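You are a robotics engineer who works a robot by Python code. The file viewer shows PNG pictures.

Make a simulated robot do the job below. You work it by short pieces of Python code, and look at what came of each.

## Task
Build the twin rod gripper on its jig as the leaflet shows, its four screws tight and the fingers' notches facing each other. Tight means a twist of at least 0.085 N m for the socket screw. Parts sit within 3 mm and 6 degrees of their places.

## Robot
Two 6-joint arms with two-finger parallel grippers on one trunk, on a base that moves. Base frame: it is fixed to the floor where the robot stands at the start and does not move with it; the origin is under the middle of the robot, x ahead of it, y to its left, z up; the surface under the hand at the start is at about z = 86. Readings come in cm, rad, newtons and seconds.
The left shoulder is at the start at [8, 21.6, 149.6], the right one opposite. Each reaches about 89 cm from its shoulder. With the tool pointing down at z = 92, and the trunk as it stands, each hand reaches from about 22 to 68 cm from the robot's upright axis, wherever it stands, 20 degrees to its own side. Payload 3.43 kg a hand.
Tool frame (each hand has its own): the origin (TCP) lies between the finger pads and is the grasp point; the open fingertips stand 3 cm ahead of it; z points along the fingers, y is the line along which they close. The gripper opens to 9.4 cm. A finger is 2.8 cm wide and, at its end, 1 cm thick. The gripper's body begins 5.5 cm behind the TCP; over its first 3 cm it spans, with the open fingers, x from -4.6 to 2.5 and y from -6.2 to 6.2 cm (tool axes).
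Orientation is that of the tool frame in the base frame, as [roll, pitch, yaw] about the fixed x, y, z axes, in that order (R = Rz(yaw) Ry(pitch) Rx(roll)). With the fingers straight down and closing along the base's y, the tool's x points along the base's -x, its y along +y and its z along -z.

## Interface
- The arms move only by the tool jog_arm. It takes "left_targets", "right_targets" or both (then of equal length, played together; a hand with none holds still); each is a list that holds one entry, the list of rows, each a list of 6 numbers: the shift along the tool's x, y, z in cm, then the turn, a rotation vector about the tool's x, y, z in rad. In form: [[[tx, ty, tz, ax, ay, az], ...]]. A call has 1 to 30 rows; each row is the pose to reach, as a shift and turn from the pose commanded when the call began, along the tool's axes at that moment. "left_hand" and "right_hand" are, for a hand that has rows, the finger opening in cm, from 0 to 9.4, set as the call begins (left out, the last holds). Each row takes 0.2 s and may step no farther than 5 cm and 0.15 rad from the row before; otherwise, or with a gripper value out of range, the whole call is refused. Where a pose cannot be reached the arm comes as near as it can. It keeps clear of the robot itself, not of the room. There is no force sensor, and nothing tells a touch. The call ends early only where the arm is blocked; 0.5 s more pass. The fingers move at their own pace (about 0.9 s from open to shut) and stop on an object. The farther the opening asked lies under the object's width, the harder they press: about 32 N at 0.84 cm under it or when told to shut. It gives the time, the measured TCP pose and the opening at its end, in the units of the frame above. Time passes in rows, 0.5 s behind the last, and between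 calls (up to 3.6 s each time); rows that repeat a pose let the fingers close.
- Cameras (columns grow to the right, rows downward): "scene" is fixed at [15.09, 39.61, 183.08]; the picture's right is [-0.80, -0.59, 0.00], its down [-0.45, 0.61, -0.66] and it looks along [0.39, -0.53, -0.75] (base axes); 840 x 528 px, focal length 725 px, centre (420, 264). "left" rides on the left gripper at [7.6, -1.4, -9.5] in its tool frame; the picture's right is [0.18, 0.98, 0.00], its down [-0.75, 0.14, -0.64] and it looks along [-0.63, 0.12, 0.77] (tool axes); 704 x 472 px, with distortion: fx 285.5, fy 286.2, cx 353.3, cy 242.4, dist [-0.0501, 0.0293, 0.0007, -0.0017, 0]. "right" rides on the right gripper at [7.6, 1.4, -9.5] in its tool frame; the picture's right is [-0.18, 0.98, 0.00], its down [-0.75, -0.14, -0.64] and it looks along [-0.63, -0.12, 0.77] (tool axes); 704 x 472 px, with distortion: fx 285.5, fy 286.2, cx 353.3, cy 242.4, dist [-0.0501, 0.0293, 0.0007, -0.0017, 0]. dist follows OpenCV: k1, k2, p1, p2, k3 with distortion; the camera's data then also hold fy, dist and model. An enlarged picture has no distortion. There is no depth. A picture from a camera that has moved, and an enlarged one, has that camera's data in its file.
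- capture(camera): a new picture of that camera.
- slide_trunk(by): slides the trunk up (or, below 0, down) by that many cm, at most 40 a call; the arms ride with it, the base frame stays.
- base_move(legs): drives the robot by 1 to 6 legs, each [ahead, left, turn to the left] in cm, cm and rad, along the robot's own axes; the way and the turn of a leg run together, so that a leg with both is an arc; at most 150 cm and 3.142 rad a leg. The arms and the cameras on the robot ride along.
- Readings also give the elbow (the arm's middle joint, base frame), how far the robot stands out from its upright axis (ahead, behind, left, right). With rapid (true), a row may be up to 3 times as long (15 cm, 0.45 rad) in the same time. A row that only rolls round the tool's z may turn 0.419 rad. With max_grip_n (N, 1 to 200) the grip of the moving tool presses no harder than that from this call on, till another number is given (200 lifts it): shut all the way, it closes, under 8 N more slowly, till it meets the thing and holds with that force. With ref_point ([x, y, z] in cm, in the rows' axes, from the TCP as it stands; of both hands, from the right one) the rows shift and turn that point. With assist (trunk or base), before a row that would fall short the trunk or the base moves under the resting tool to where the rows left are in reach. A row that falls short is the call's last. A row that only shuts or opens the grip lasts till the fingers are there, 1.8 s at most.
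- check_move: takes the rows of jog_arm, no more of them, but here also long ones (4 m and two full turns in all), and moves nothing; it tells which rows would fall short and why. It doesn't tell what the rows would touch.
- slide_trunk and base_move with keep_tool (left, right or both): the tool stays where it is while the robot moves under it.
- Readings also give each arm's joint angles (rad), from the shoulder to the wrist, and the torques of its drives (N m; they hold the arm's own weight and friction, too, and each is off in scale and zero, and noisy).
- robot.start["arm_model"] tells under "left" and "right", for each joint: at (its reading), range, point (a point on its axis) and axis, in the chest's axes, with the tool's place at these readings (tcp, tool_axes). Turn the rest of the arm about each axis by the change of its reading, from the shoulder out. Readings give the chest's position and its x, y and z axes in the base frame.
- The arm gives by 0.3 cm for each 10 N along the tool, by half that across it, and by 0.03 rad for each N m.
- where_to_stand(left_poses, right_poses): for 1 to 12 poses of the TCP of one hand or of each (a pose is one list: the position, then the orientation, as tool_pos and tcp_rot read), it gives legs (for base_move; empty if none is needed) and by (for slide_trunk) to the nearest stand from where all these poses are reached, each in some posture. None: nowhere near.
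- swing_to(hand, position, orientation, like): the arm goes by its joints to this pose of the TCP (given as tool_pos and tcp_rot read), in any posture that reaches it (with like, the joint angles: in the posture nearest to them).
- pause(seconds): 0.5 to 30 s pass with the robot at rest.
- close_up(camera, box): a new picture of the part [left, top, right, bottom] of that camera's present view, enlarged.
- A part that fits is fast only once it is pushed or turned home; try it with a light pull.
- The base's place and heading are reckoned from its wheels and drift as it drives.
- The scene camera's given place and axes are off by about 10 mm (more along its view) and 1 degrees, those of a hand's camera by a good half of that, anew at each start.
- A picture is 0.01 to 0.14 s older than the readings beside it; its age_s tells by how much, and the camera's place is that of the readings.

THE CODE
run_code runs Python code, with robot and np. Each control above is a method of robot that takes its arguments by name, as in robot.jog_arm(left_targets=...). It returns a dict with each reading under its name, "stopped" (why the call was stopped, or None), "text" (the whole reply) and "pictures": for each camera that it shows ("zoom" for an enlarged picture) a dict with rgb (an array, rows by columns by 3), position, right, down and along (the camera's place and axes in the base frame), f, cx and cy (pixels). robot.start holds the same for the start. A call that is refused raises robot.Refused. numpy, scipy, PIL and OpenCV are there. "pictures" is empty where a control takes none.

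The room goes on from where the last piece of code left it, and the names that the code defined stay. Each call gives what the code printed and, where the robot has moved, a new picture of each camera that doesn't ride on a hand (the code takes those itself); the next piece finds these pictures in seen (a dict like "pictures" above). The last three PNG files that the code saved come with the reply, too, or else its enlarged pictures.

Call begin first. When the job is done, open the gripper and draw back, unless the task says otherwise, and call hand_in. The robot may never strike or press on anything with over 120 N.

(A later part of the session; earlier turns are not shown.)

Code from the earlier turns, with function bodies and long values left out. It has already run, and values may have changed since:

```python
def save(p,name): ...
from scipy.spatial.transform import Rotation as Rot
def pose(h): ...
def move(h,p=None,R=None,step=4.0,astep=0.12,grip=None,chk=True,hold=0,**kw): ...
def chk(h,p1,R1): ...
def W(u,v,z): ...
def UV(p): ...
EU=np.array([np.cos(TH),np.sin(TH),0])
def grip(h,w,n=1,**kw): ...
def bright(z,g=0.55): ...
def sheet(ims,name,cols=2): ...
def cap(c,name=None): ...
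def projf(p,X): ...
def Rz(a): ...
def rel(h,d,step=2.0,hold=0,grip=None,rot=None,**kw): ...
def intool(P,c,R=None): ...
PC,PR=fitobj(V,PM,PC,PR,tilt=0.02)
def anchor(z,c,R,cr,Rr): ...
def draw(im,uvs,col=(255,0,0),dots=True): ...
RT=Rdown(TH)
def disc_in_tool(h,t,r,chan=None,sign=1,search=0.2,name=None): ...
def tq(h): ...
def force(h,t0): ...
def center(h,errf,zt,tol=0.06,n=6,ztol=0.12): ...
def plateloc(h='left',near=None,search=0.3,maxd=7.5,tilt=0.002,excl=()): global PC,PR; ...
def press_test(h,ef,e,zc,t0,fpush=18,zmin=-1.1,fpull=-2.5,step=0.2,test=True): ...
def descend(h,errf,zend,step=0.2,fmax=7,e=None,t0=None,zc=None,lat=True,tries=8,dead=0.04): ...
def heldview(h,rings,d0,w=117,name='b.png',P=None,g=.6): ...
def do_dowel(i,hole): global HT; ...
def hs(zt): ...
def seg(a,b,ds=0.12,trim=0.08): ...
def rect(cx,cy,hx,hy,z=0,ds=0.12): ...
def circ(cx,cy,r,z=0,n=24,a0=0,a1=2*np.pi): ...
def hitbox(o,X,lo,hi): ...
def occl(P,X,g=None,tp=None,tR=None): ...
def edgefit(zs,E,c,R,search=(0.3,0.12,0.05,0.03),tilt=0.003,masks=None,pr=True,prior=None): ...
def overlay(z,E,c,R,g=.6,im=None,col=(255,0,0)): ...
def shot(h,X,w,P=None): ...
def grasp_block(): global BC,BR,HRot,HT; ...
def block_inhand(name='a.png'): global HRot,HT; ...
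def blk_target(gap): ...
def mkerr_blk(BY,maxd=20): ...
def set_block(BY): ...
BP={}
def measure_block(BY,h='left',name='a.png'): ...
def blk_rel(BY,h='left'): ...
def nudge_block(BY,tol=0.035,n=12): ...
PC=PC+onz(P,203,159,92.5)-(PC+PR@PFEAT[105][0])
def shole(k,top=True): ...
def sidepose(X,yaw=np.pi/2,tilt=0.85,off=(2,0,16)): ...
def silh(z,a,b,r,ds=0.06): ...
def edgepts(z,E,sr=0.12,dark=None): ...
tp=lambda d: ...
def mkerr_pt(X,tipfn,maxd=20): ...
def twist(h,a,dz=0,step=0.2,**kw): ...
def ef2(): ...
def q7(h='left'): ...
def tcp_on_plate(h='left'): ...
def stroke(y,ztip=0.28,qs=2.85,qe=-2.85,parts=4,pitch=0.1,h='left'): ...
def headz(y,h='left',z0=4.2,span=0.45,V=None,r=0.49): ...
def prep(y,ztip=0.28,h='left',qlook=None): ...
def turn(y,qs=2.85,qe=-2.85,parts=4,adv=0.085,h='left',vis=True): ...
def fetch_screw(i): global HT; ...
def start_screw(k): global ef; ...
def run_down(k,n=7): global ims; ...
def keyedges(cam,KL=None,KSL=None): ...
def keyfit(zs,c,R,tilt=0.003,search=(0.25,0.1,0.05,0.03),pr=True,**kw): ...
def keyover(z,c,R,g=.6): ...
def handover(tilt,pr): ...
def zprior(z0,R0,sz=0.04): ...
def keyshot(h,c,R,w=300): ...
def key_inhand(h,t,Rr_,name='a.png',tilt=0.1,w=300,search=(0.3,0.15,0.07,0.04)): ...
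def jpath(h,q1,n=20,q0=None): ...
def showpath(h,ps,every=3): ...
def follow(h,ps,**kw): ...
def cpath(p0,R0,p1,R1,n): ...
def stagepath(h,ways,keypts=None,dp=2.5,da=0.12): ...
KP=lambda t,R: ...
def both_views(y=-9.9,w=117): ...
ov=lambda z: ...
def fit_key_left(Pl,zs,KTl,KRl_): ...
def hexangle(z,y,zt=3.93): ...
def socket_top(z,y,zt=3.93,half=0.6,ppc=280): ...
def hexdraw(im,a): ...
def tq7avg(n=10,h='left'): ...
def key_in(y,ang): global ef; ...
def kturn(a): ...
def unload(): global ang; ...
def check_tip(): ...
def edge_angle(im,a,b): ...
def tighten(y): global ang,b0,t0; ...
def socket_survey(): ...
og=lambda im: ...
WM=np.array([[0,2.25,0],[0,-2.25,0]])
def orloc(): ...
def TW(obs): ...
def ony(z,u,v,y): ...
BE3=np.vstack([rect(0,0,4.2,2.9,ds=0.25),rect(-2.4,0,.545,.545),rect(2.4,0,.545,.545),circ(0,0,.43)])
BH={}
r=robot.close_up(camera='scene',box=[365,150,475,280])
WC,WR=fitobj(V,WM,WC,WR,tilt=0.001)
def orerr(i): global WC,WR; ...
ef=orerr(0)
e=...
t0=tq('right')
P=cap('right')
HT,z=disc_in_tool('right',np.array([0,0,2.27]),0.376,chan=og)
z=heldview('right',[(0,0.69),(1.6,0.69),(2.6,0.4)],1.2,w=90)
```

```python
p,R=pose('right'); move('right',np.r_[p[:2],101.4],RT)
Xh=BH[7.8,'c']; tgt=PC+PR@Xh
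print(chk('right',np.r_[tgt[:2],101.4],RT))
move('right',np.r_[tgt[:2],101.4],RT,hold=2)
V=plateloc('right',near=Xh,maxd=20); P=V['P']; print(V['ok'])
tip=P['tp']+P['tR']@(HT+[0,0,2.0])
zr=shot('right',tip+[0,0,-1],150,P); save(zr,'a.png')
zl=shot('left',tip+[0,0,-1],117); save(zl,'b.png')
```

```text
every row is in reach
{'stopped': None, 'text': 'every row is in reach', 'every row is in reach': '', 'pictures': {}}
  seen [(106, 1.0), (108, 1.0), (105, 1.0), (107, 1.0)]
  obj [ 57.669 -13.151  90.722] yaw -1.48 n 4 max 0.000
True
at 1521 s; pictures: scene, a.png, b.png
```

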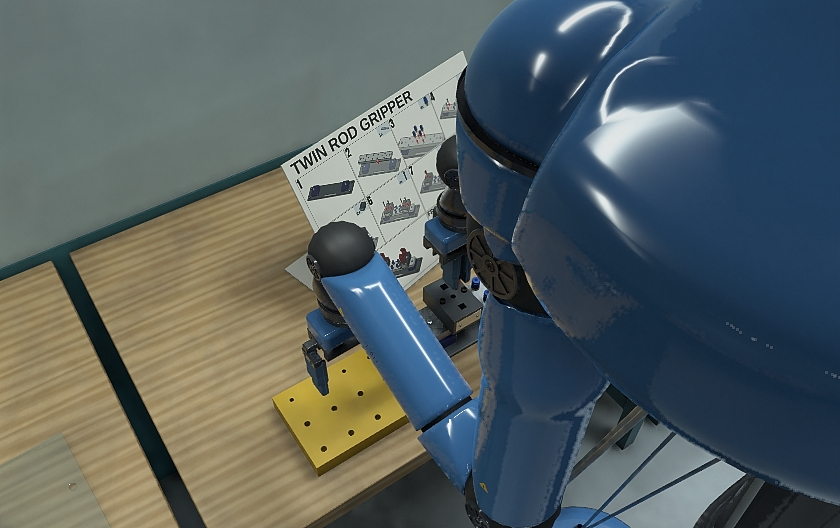

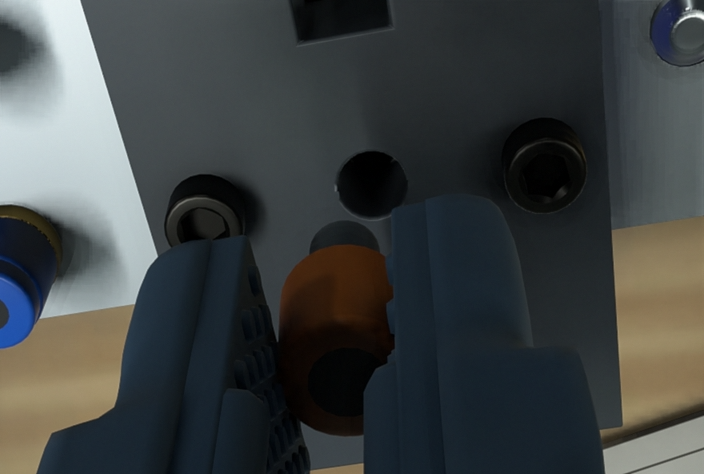

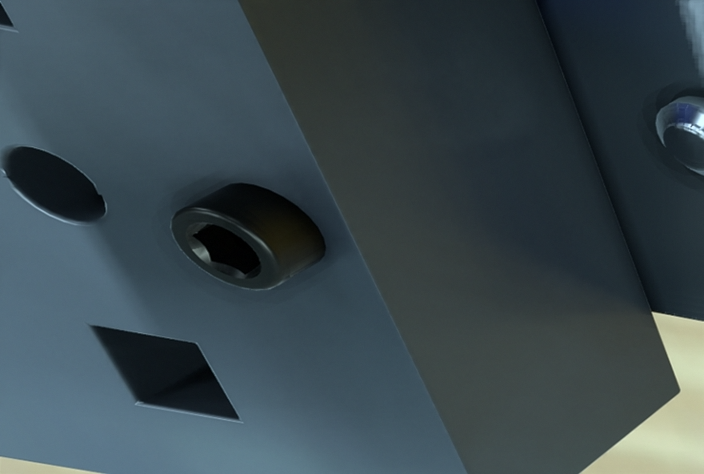

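```python
print(UV(pose('left')[0]))
RL=Rz(np.radians(-28))@RT
pl=W(53,14.5,101.5)
chk('left',pl,RL)
move('left',pl,RL,grip=1.0,hold=2)
Pl=cap('left'); save(Pl,'a.png')
P=cap('right'); tip=P['tp']+P['tR']@(HT+[0,0,2.0])
zl=shot('left',tip+[0,0,-1],117,Pl); save(zl,'b.png')
```

```text
[ 53.035  16.054 101.07 ]
every row is in reach
at 1523 s; pictures: scene, a.png, b.png
```

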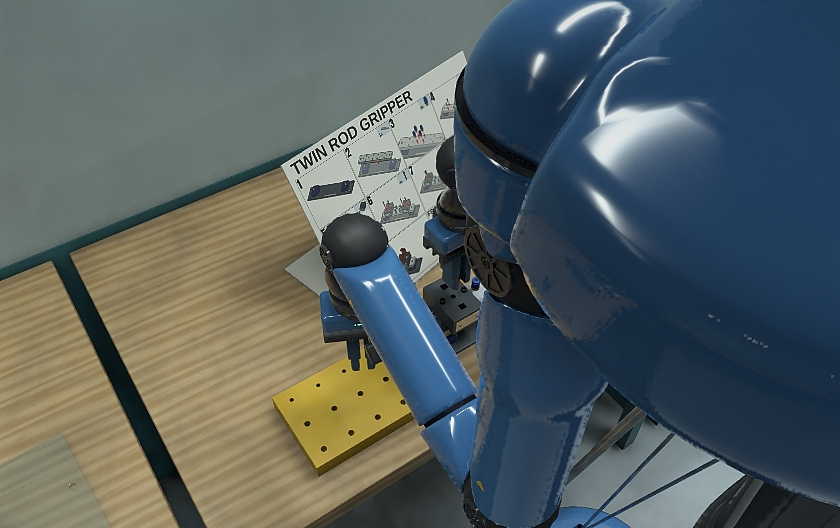

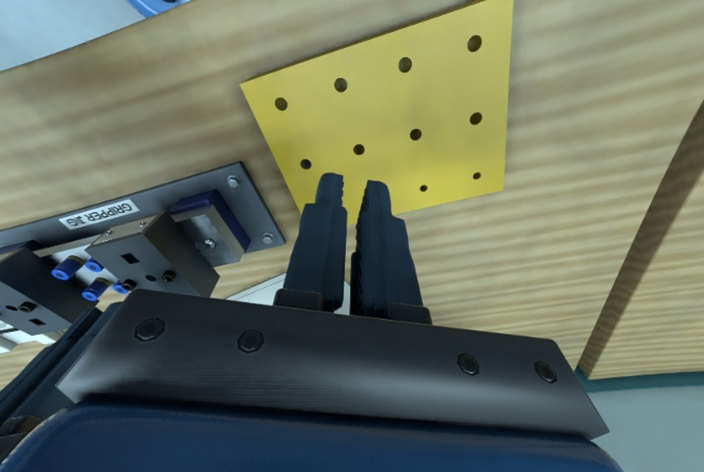

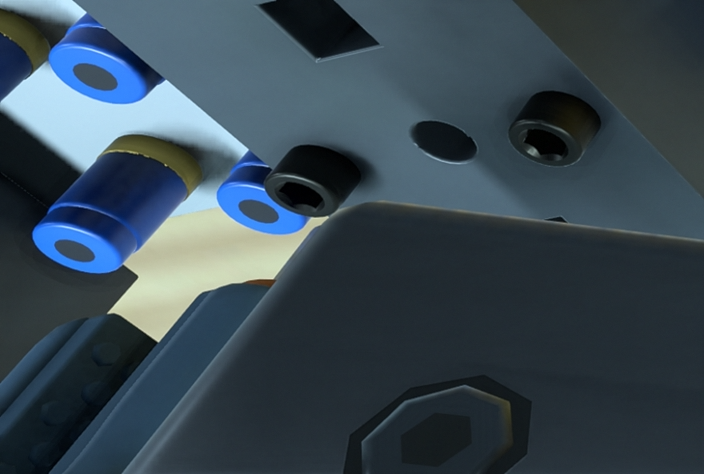

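```python
def Rtilt(yaw,tilt):
    R=Rz(np.radians(yaw))@RT
    return R@Rot.from_rotvec([0,-np.radians(tilt),0]).as_matrix()
RL=Rtilt(-35,22); print(UV(RL[:,2]),UV(RL[:,0]))
pl=W(52,14.5,101.0)
c=chk('left',pl,RL)
if 'every row' in c['text']:
    move('left',pl,RL,grip=9.4,hold=2)
Pl=cap('left'); save(Pl,'a.png')
P=cap('right'); tip=P['tp']+P['tR']@(HT+[0,0,2.0])
zl=shot('left',tip+[0,0,-1],117,Pl); save(zl,'b.png')
```

```text
[ 0.307 -0.215 -0.927] [-0.76   0.532 -0.375]
every row is in reach
at 1524 s; pictures: scene, a.png, b.png
```

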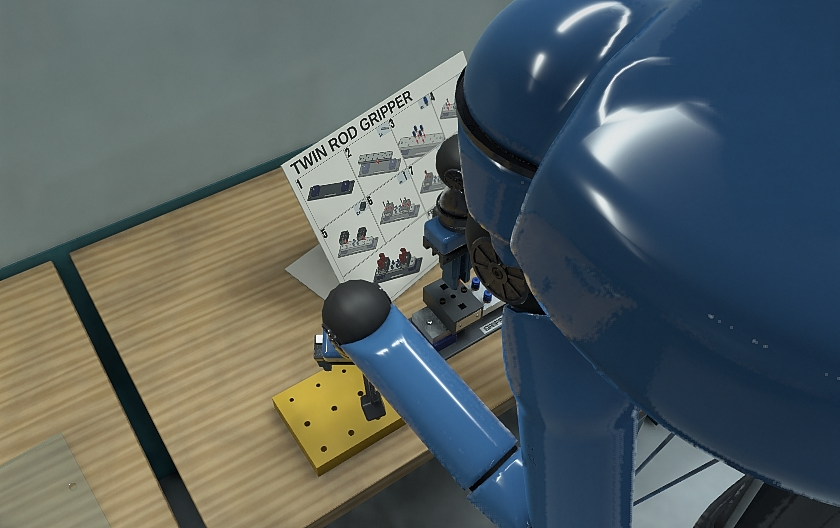

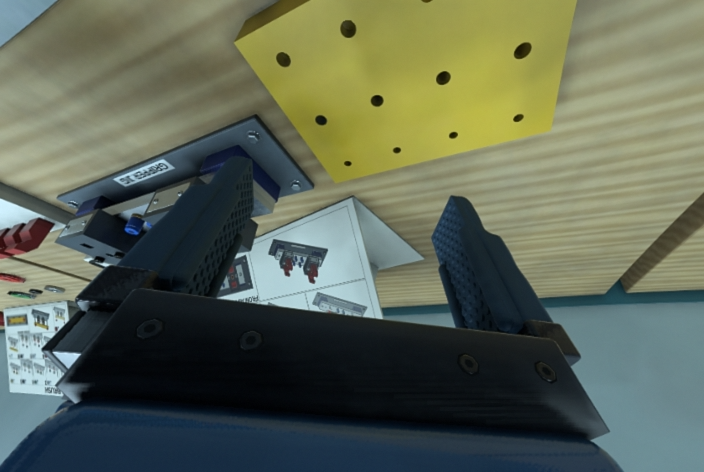

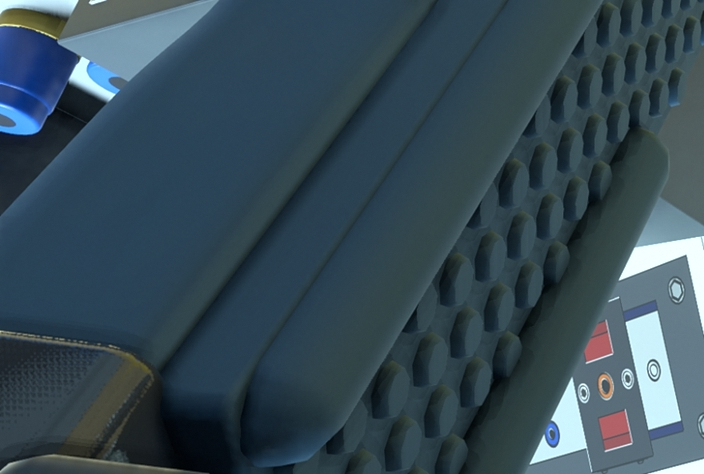

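```python
move('left',W(52,13,101.0),Rtilt(-40,24),grip=0.6,hold=4)
Pl=cap('left'); save(Pl,'a.png')
zl=shot('left',tip+[0,0,-1],117,Pl); save(zl,'b.png')
```

```text
at 1526 s; pictures: scene, a.png, b.png
```

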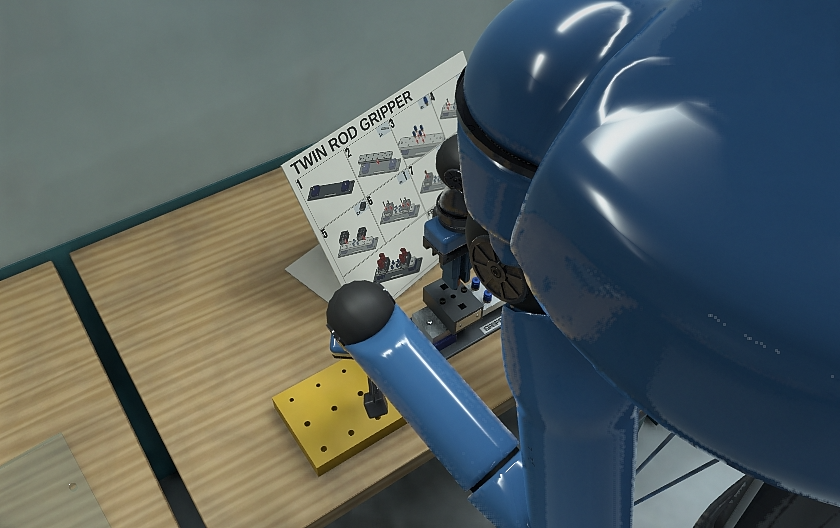

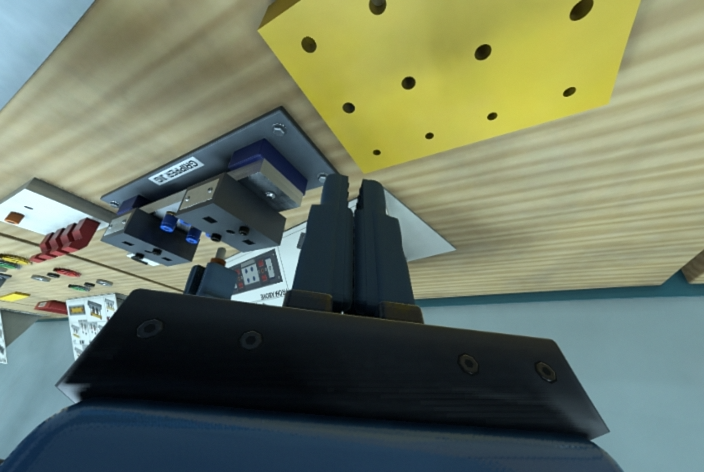

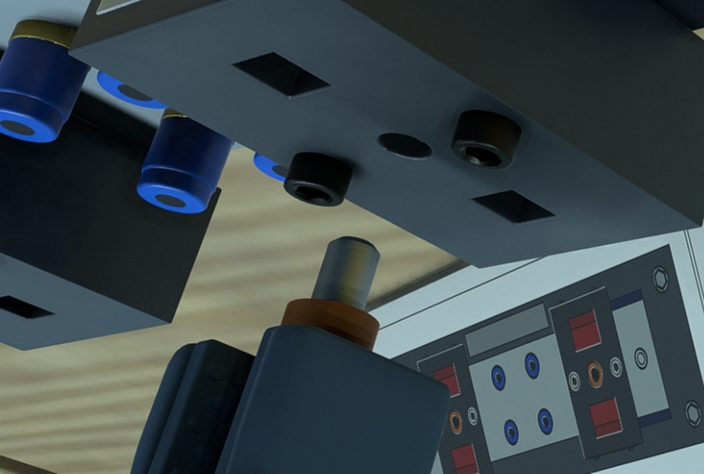

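```python
print(BE3.shape, BE3[:,:3].min(0), BE3[:,:3].max(0), BP)
def bpose(BY): 
    c,R=BP[BY]; return PC+PR@c, PR@R
cb,Rb=bpose(7.8)
zl2=shot('left',cb,170,Pl)
c2,R2,q,n=edgefit([zl2],BE3,cb,Rb,search=(0.5,0.25,0.12,0.05,0.03),tilt=0.01)
print(UV(c2-cb))
P=cap('right'); zr2=shot('right',cb,220,P)
c3,R3,q,n=edgefit([zr2],BE3,cb,Rb,search=(0.12,0.05,0.03),tilt=0.003); print(UV(c3-cb))
sheet([overlay(zl2,BE3,c2,R2),overlay(zr2,BE3,c3,R3)],'a.png')
```

```text
(208, 6) [-4.2 -2.9  0. ] [4.2 2.9 0. ] {7.8: (array([0.031, 7.797, 3.331]), array([[ 1.   , -0.003,  0.001],
       [ 0.003,  1.   , -0.   ],
       [-0.001,  0.   ,  1.   ]])), -7.8: (array([-0.051, -7.807,  3.329]), array([[ 1.   ,  0.002,  0.001],
       [-0.002,  1.   , -0.   ],
       [-0.001,  0.   ,  1.   ]]))}
  edge [58.007 -5.451 93.842] rpy [-0.15  0.11 -1.34] inl 173/208 med mm 0.064
[ 0.111 -0.096 -0.206]
  edge [57.846 -5.353 93.994] rpy [ 0.03 -0.05 -1.26] inl 105/118 med mm 0.049
[-0.05   0.002 -0.055]
at 1526 s; pictures: a.png
```

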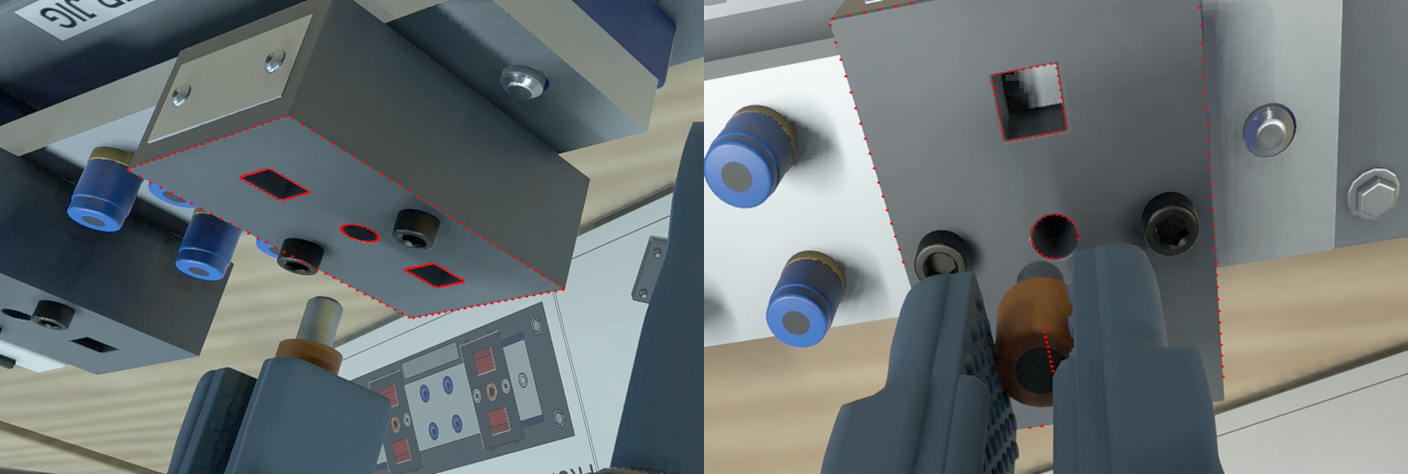

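```python
I3=np.eye(3)
def breg(h,BY,P=None,w=None,pr=False):
    P=P or cap(h); cb,Rb=bpose(BY); w=w or (170 if h=='left' else 240)
    cb=cb+BOFF.get((h,BY),np.zeros(3))
    z=shot(h,cb,w,P)
    c,R,q,n=edgefit([z],BE3,cb,Rb,search=(0.35,0.15,0.07,0.03),tilt=0.004 if h=='left' else 0.002,pr=pr)
    if q>0.6 and n>50: BOFF[h,BY]=c-bpose(BY)[0]
    return dict(P=P,c=c,R=R,q=q,n=n,z=z,h=h)
BOFF={('left',7.8):c2-cb}
def bshot(B,X,w=117):
    z=shot(B['h'],B['c']+B['R']@np.array(X,float),w,B['P']); return anchor(z,B['c'],B['R'],np.zeros(3),I3)
def btool(B):
    P=B['P']; return B['R'].T@(P['tp']-B['c']), B['R'].T@P['tR']
def sil(z,c,R,r,z0,z1,ds=0.05,sides=(1,-1)):
    o=R.T@(z['position']-c); d=np.hypot(o[0],o[1]); a=np.arctan2(o[1],o[0]); b=np.arccos(r/d)
    return np.vstack([seg([r*np.cos(a+s*b),r*np.sin(a+s*b),z0],[r*np.cos(a+s*b),r*np.sin(a+s*b),z1],ds,0) for s in sides])
def narc(z,c,R,r,zz,half=1.2,n=14):
    o=R.T@(z['position']-c); a=np.arctan2(o[1],o[0]); return circ(0,0,r,zz,n,a-half,a+half)
Bl=breg('left',7.8,pr=True); Br=breg('right',7.8,pr=True)
tp,tR=btool(Br); top=tp+tR@HT; print(top, np.degrees(Rot.from_matrix(tR@np.diag([-1,1,-1])).as_rotvec()))
zl=bshot(Bl,top+[0,0,-2],70); zr=bshot(Br,top+[0,0,-1.5],90)
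def stopE(z,c,R,L=1.15,rs=0.39,rb=0.68):
    return np.vstack([sil(z,c,R,rs,-1.6,-1.6-L),sil(z,c,R,rb,-0.1,-1.55),narc(z,c,R,rs,-1.6-L),narc(z,c,R,rb,-1.55),circ(0,0,0.385,0)])
def ov(z,E,c,R,g=.6): return draw(bright(z,g),[projf(z,c+E[:,:3]@R.T)])
sheet([ov(z,stopE(z,top,I3),top,I3) for z in (zl,zr)],'a.png')
```

```text
edge [58.015 -5.462 93.837] rpy [-0.14  0.08 -1.34] inl 177/208 med mm 0.064
  edge [57.861 -5.354 93.975] rpy [-0.05  0.   -1.2 ] inl 104/125 med mm 0.052
[-0.164 -0.133  4.738] [-0.098 -0.033  1.076]
at 1526 s; pictures: a.png
```

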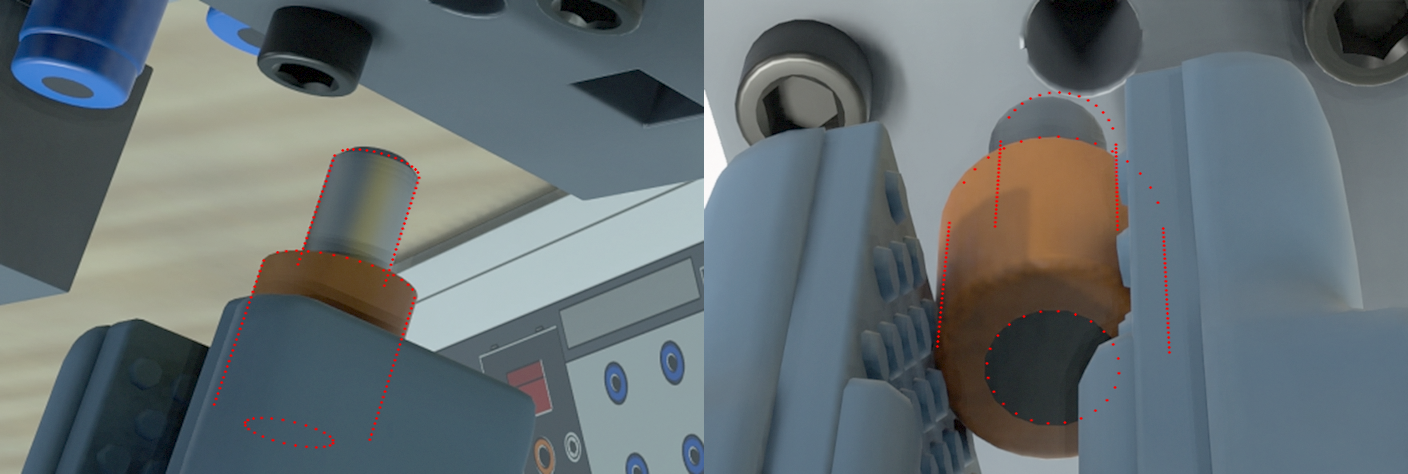

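```python
def mfit(zs,Es,c,R,search=(0.1,0.05,0.03),prior=None,tilt=0.05):
    E=np.vstack(Es); ids=np.concatenate([np.full(len(e),k) for k,e in enumerate(Es)]); zz=[]
    for k,z in enumerate(zs):
        q={a:b for a,b in z.items() if a!='tp'}; q['k']=k; zz.append(q)
    return edgefit(zz,E,c,R,search=search,tilt=tilt,masks=lambda z,X,c,R:ids==z['k'],pr=False,prior=prior)
def vis(z,E,c,R,tp,tR,g):
    return E[~occl(dict(z,h='right'),c+E[:,:3]@R.T,g,tp,tR)]
def stopfit(zl,zr,top,R,tp,tR,rs=0.38,rb=0.685):
    for it in range(2):
        El=np.vstack([sil(zl,top,R,rs,-1.8,-2.65),sil(zl,top,R,rb,-1.15,-1.48),narc(zl,top,R,rb-0.02,-1.58,0.9)])
        Er=np.vstack([sil(zr,top,R,rb,-0.15,-1.45,sides=(1,-1)),narc(zr,top,R,rs,-2.72,1.35,24),circ(0,0,0.385,0)])
        Er=vis(zr,Er,top,R,tp,tR,1.3)
        top,R,q,n=mfit([zl,zr],[El,Er],top,R)
    return top,R,q,El,Er
top2,Rs,q,El,Er=stopfit(zl,zr,top,I3,tp,tR)
print(top2,q,'axis',Rs[:,2],'tip',top2-2.8*Rs[:,2]); print('tool: top',tR.T@(top2-tp),'tip',tR.T@(top2-2.8*Rs[:,2]-tp))
sheet([ov(zl,El,top2,Rs),ov(zr,Er,top2,Rs)],'a.png')
```

```text
[-0.148 -0.149  4.736] 0.6730769230769231 axis [0.003 0.014 1.   ] tip [-0.157 -0.189  1.936]
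tool: top [-0.031 -0.015  2.272] tip [-0.02  -0.05   5.072]
at 1526 s; pictures: a.png
```

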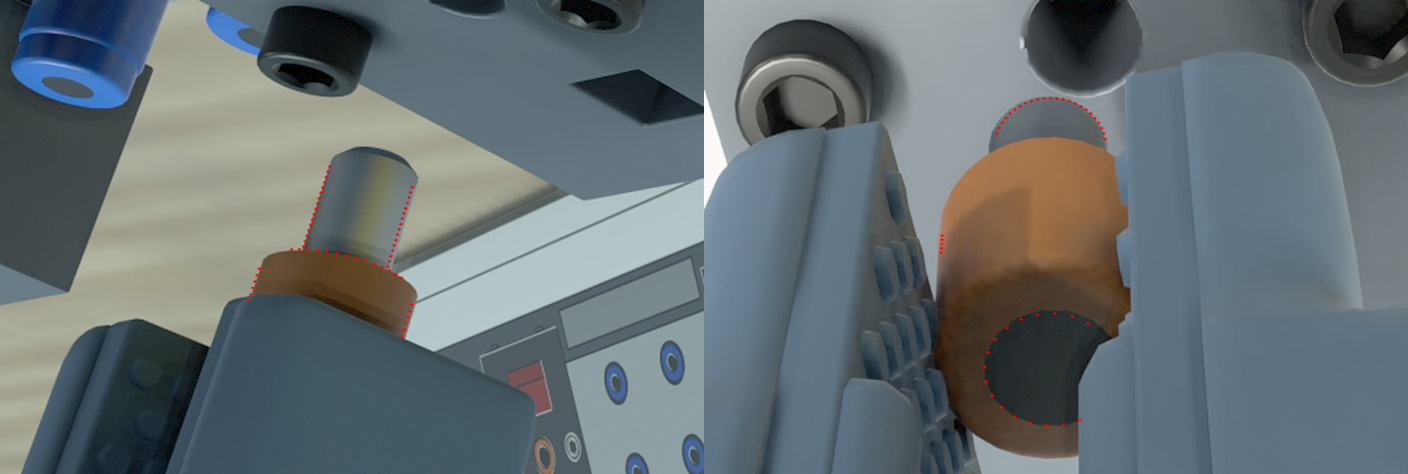

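```python
TIP=np.array([-0.02,-0.055,5.07])
def mkerr_b(BY,X,h='right'):
    def f():
        B=breg(h,BY); f.B=B; tp,tR=btool(B)
        if B['q']<0.6: print('   (block fit weak %.2f n %d)'%(B['q'],B['n']))
        return UV(B['R']@(tp+tR@TIP-np.array(X,float)))
    return f
rel('right',[0,0,-0.6],rot=0.014*EU,hold=2)
ef=mkerr_b(7.8,[0,0,0])
e=center('right',ef,0.4,tol=0.05)
def twoview(BY,X,wl=80,wr=100,name='a.png',Br=None):
    Bl=breg('left',BY); Br=Br or breg('right',BY); zl=bshot(Bl,X,wl); zr=bshot(Br,X,wr)
    sheet([bright(zl,.6),bright(zr,.6)],name); return Bl,Br,zl,zr
Bl,Br,zl,zr=twoview(7.8,[0,0,1.2])
tp,tR=btool(Br); top2,Rs,q,El,Er=stopfit(zl,zr,tp+tR@np.array([-0.03,-0.015,2.27]),I3,tp,tR)
print(top2,q,'axis',Rs[:,2],'tip',top2-2.8*Rs[:,2])
sheet([ov(zl,El,top2,Rs),ov(zr,Er,top2,Rs)],'b.png')
```

```text
off [-0.068 -0.071  1.492]
  off [-0.002 -0.063  0.375]
  off [0.073 0.023 0.477]
  off [0.001 0.081 0.426]
  off [0.013 0.08  0.406]
  off [ 0.051 -0.058  0.38 ]
  off* [0.05  0.096 0.444]
[0.043 0.114 3.274] 0.6893203883495146 axis [0.007 0.    1.   ] tip [0.023 0.114 0.474]
at 1531 s; pictures: scene, a.png, b.png
```

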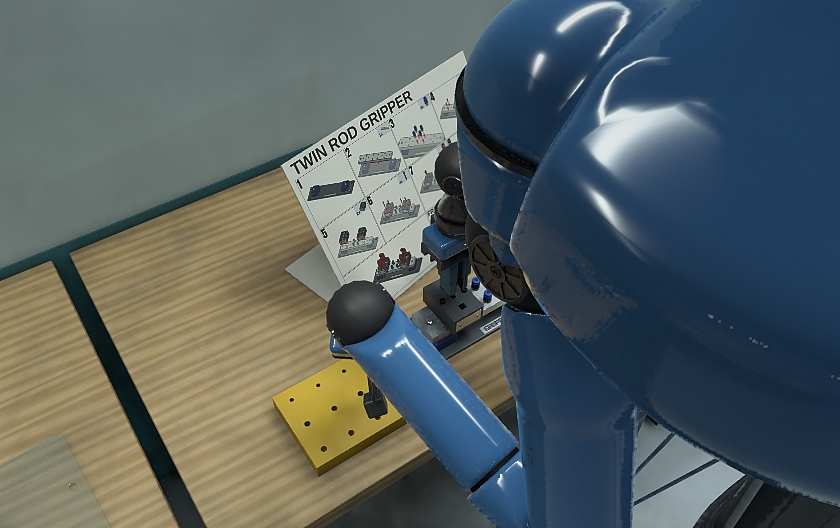

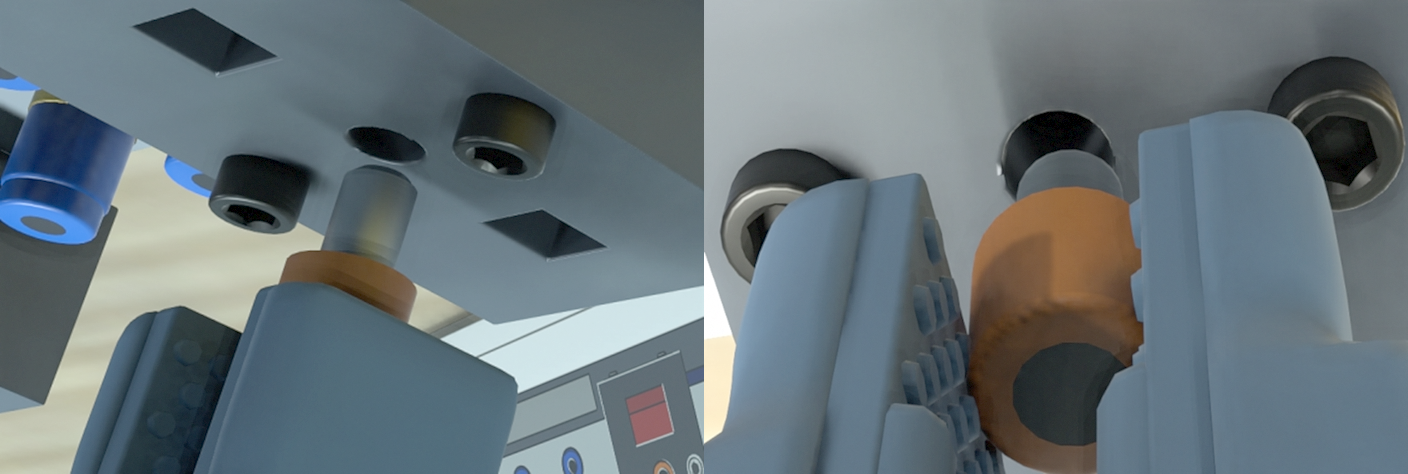

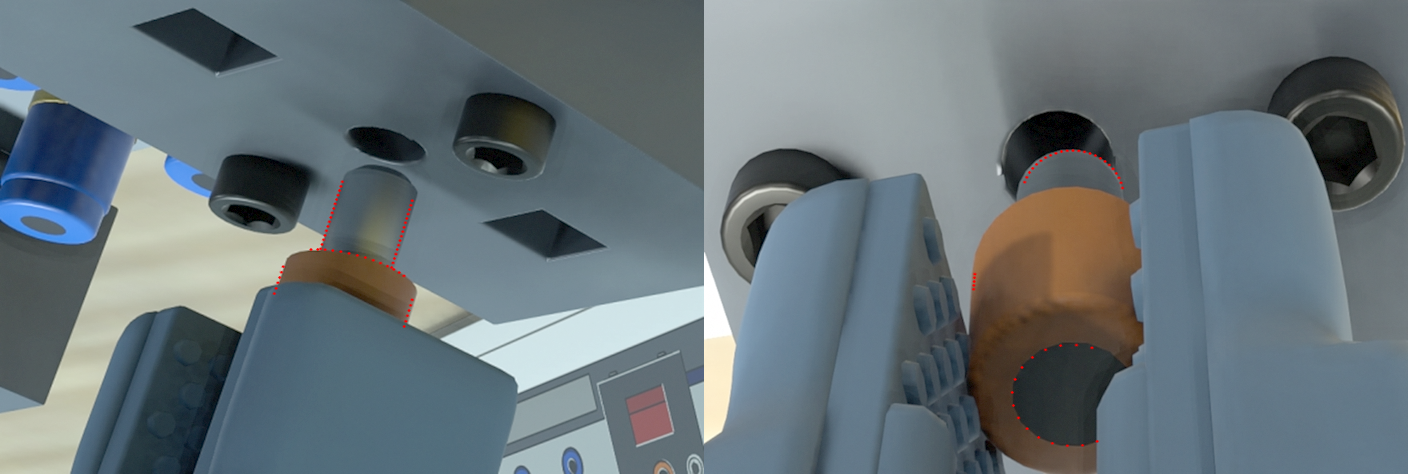

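```python
e,zc,t0=descend('right',ef,0.15,step=0.15,e=e)
if np.hypot(*e[:2])>0.07:
    e=center('right',ef,0.15,tol=0.07,n=4); zc=e[2]; t0=tq('right')
e,zc,t0=descend('right',ef,-0.7,step=0.17,e=e,zc=zc,t0=t0)
Bl,Br,zl,zr=twoview(7.8,[0,0,0.8])
```

```text
cmd 0.29 [-0.045 -0.022  0.294] lag -0.00 F [-0.1  0.6 -0.7]
  cmd 0.15 [-0.021 -0.027  0.16 ] lag 0.01 F [-0.1  0.2  0.4]
  cmd -0.02 [-0.115  0.006  0.037] lag 0.06 F [-0.3 -0.6 -0.1]
  cmd -0.19 [-0.002  0.004 -0.196] lag -0.01 F [-0.6  0.7 -0.8]
  cmd -0.36 [ 0.043  0.044 -0.329] lag 0.03 F [-0.6  0.1 -2.4]
  cmd -0.53 [ 0.03   0.041 -0.535] lag -0.01 F [-0.2 -0.9  0.2]
  cmd -0.70 [-0.01  -0.021 -0.726] lag -0.03 F [-0.4 -0.1  0.4]
at 1535 s; pictures: scene, a.png
```

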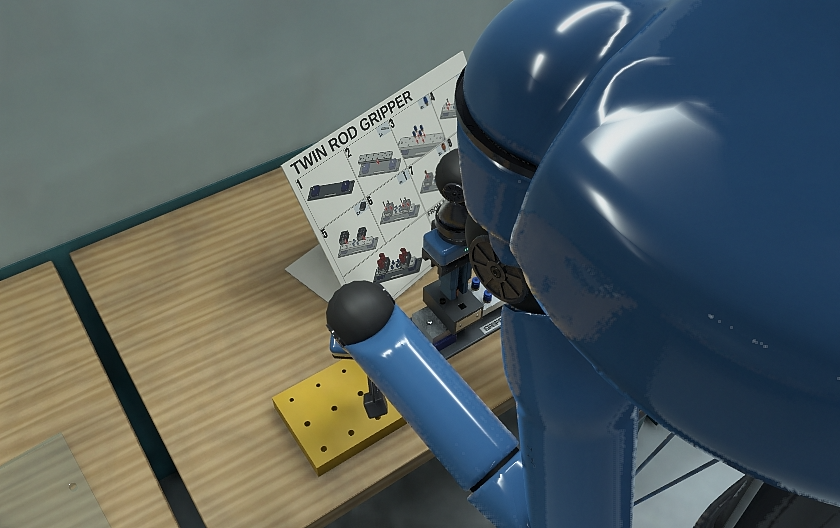

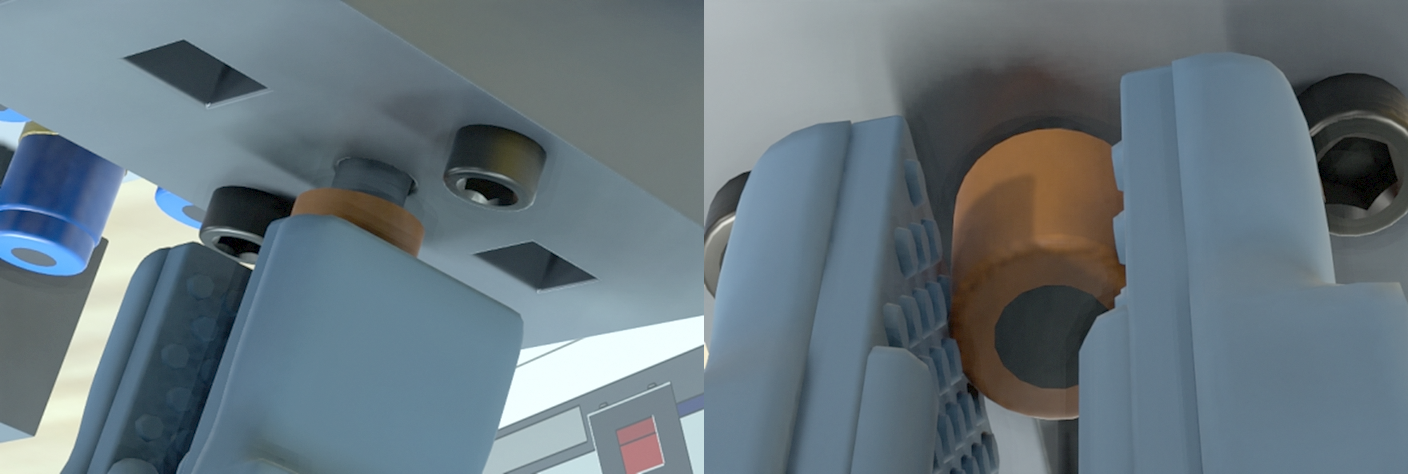

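```python
held,e,zc=press_test('right',ef,e,zc,t0,fpush=15,zmin=-1.95,fpull=-2.5,step=0.15)
Bl,Br,zl,zr=twoview(7.8,[0,0,0.8])
_=disc_in_tool('right',HT,0.385,chan=og)
```

```text
push -0.85 [-0.004 -0.022 -0.748] F [-0.4  0.   0.3]
  push -1.00 [-0.03  -0.042 -0.932] F [0.2 2.  2.7]
  push -1.15 [ 0.02  -0.007 -1.096] F [-0.6  0.1 -0.3]
  push -1.30 [ 0.032  0.01  -1.168] F [-0.2 -0.3 -0.4]
  push -1.45 [ 0.008 -0.011 -1.225] F [-1.1 -0.3  4.4]
  push -1.60 [ 0.006 -0.011 -1.228] F [-1.1 -0.3  5.7]
  push -1.75 [ 0.004 -0.01  -1.22 ] F [-1.1 -1.8 12.5]
  push -1.90 [ 0.009 -0.017 -1.229] F [-1.5 -0.7 20. ]
  pull -1.33 [ 0.009 -0.019 -1.229] F [0.3 1.2 5.7]
  pull -1.24 [ 0.001 -0.017 -1.219] F [1.1 2.4 0.8]
  pull -1.15 [ 0.005 -0.019 -1.223] F [ 1.7  3.4 -2.9]
  rest [ 0.01  -0.018 -1.232] [0.3 1.9 8.2]
HELD True
  disc in tool [-0.022 -0.012  2.27 ] 0.3916 0.7361111111111112
at 1542 s; pictures: scene, a.png
```

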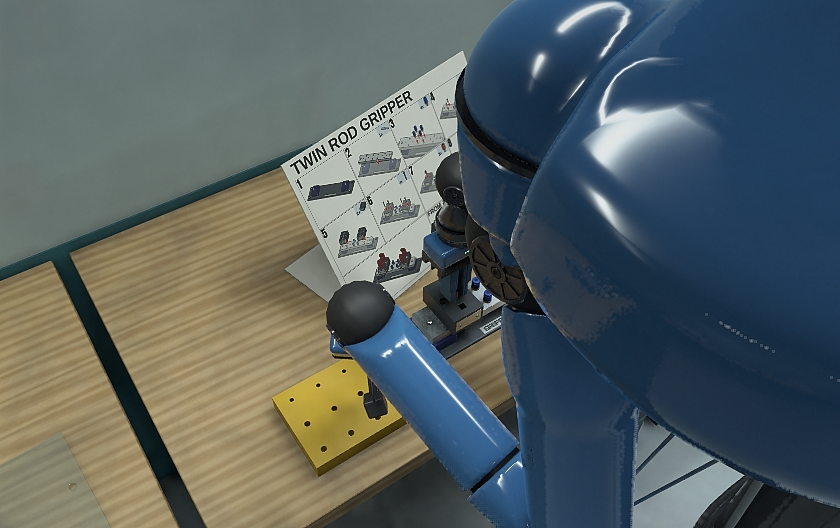

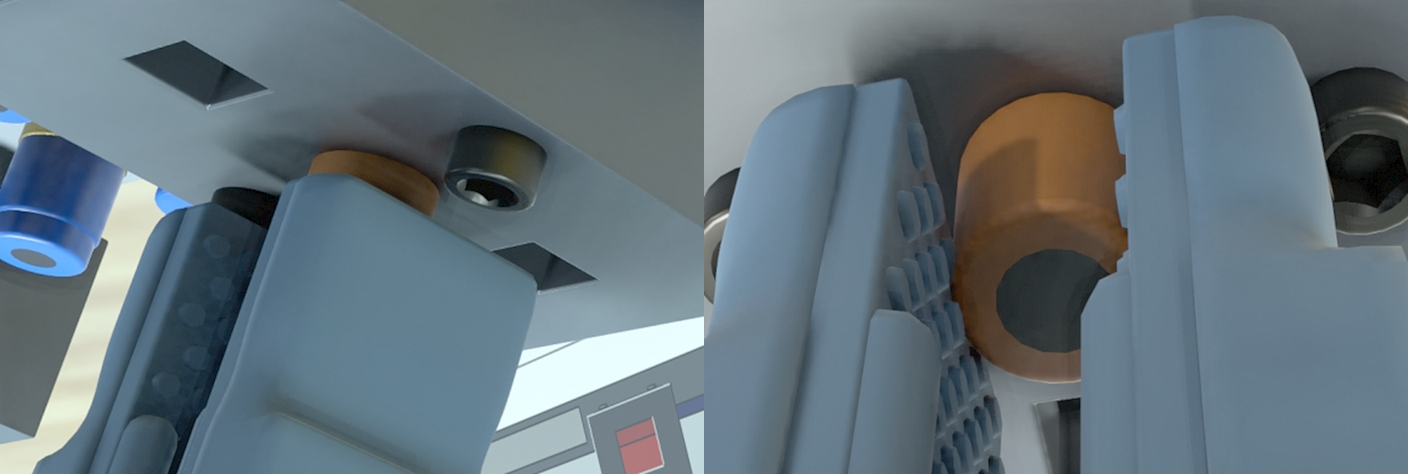

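```python
def pulltest(ef,zc,t0,lead=0.15,fmax=-4.5,n=6):
    e0=ef(); ok=True
    while zc<e0[2]+lead-1e-3:
        s=min(0.1 if zc>e0[2]-0.1 else 0.2,e0[2]+lead-zc); rel('right',[0,0,s]); zc+=s; e=ef(); F=force('right',t0); print('  pull %.2f'%zc,e,F.round(1))
        if e[2]-e0[2]>0.07: ok=False; break
        if F[2]<fmax: break
    d=zc-(e0[2]-0.35); rel('right',[0,0,-d],step=0.2); zc-=d; e=ef(); print('  press',e,force('right',t0).round(1))
    rel('right',[0,0,0.25]); zc+=0.25; e=ef(); print('  rest',e,force('right',t0).round(1),'OK' if ok else 'CAME UP')
    return ok,e,zc
ok,e,zc=pulltest(ef,zc,t0)
```

```text
pull -1.21 [ 0.004 -0.017 -1.222] [-2.   5.5  0.4]
  pull -1.11 [ 0.003 -0.017 -1.222] [-1.6  2.9 -2.8]
  pull -1.08 [ 0.005 -0.019 -1.225] [ 1.   1.9 -6.5]
  press [ 0.001 -0.018 -1.224] [-1.  -0.9  8.6]
  rest [ 0.002 -0.018 -1.223] [-0.6 -0.1  1.4] OK
at 1544 s; pictures: scene, 4387_zoom.png, 4390_zoom.png, 4393_zoom.png
```

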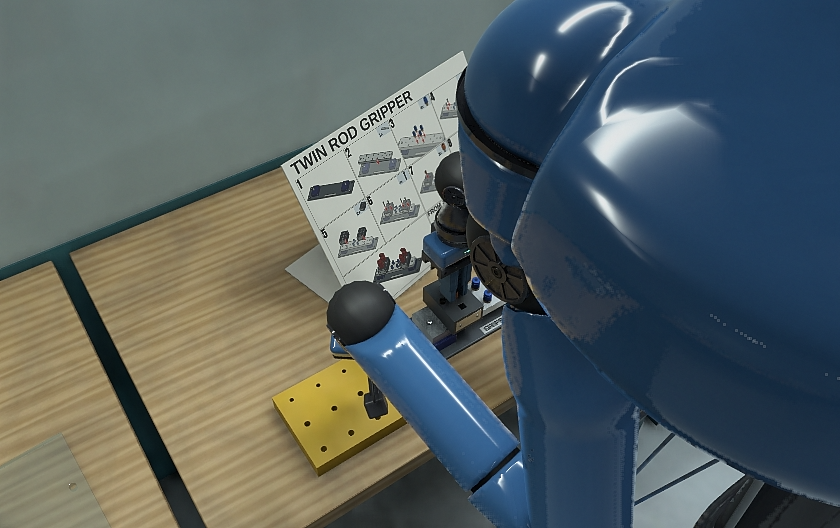

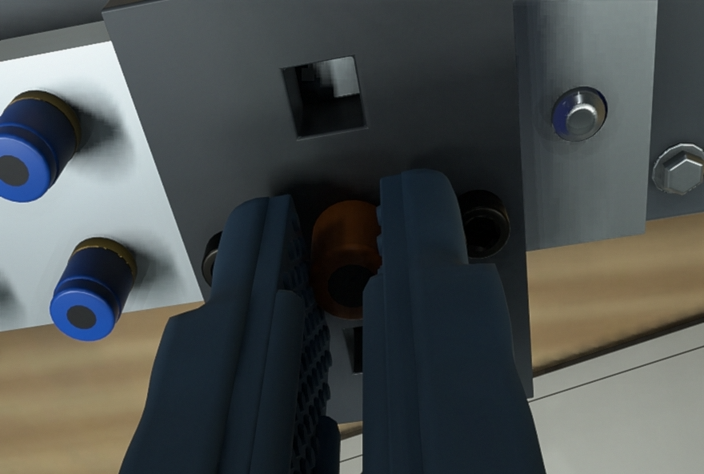

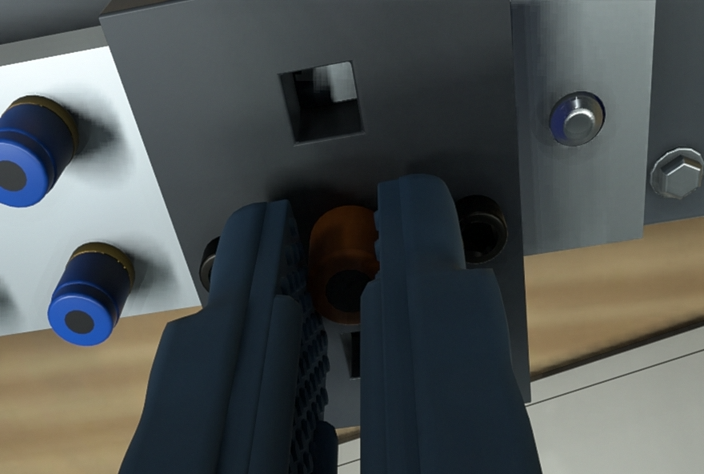

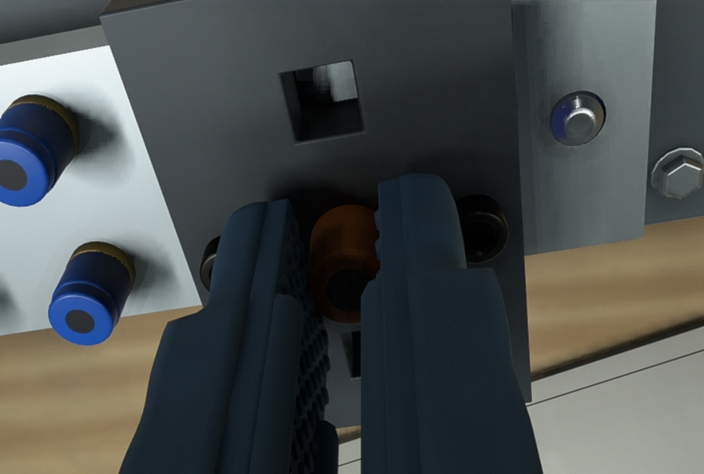

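```python
grip('right',2.4); rel('right',[0,0,3.3],step=1)
Bl,Br,zl,zr=twoview(7.8,[0,0,0.8],name='a.png')
X=WC+WR@WM[1]; p,R=pose('right')
move('right',np.r_[p[:2],101.4],RT); move('right',np.r_[X[:2],101.4],RT,grip=3.4); move('right',X+[0,0,5.0],RT,hold=2)
V=orloc(); P=V['P']; save(shot('right',X,200,P),'b.png')
print({i:intool(P,o['X']) for i,o in V['res'].items()})
```

```text
[(array([ 48.101, -45.31 ,  89.575]), np.float64(0.379), 1.0)]
{1: array([-0.272,  0.205,  5.252])}
at 1551 s; pictures: scene, a.png, b.png
```

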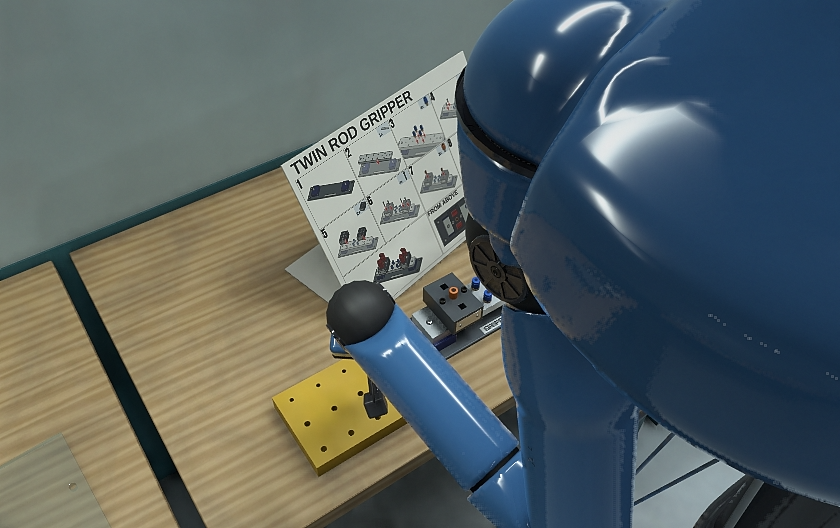

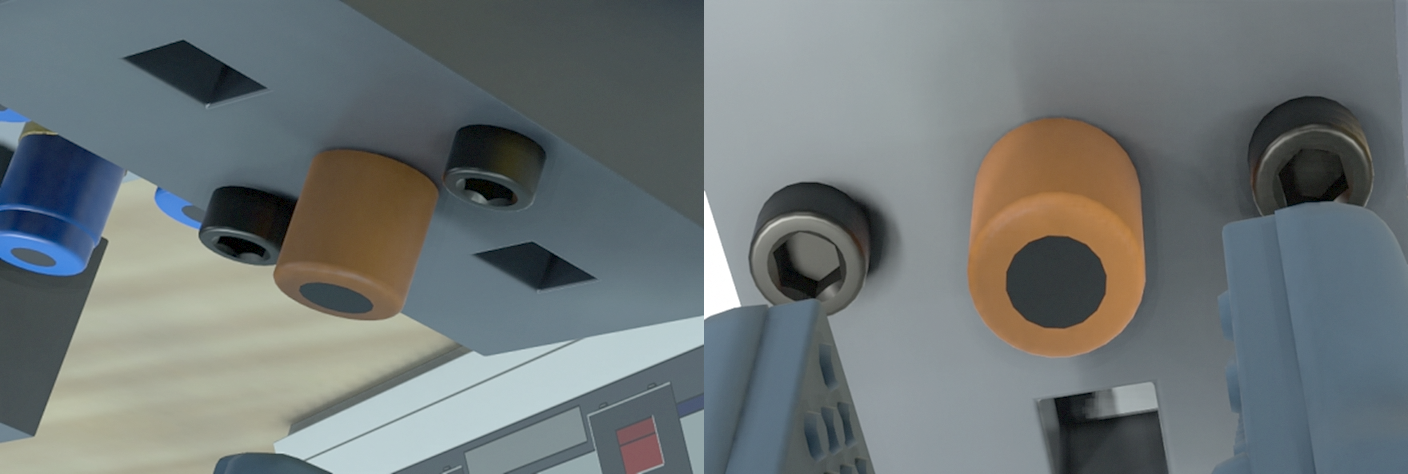

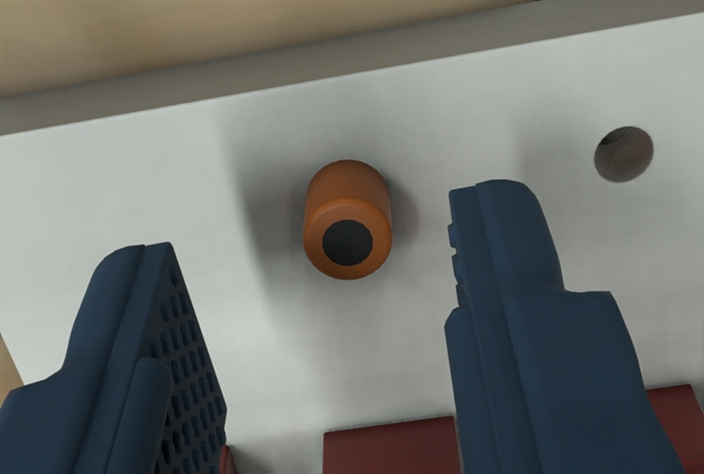

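```python
ef=orerr(1)
e=center('right',ef,1.3,tol=0.08)
rel('right',[0,0,-e[2]-0.0],step=0.7,hold=2); e=ef(); print(e)
if np.hypot(*e[:2])>0.06 or abs(e[2])>0.12: e=center('right',ef,0.03,tol=0.06,n=4)
t=intool(ef.P,ef.X); print('in tool',t)
t0=tq('right'); w=grip('right',0.0); print(w,force('right',t0).round(1))
assert 1.1<w<1.35
rel('right',[0,0,1.6],step=0.3); rel('right',[0,0,2.5],step=1,hold=2)
HT,z=disc_in_tool('right',np.array([0,0,t[2]]),0.385,chan=og)
z=heldview('right',[(0,0.69),(1.58,0.67),(2.72,0.38)],1.2,w=90)
```

```text
off [-0.258 -0.184  3.054]
  off [0.235 0.164 1.251]
  off [-0.071  0.051  1.274]
  off [ 0.031 -0.011  1.341]
[ 0.043 -0.01  -0.087]
in tool [0.043 0.009 2.113]
1.22 [-0.4  0.1  0.7]
  disc in tool [ 0.042 -0.012  2.113] 0.3912 0.7222222222222222
at 1557 s; pictures: scene, b.png
```

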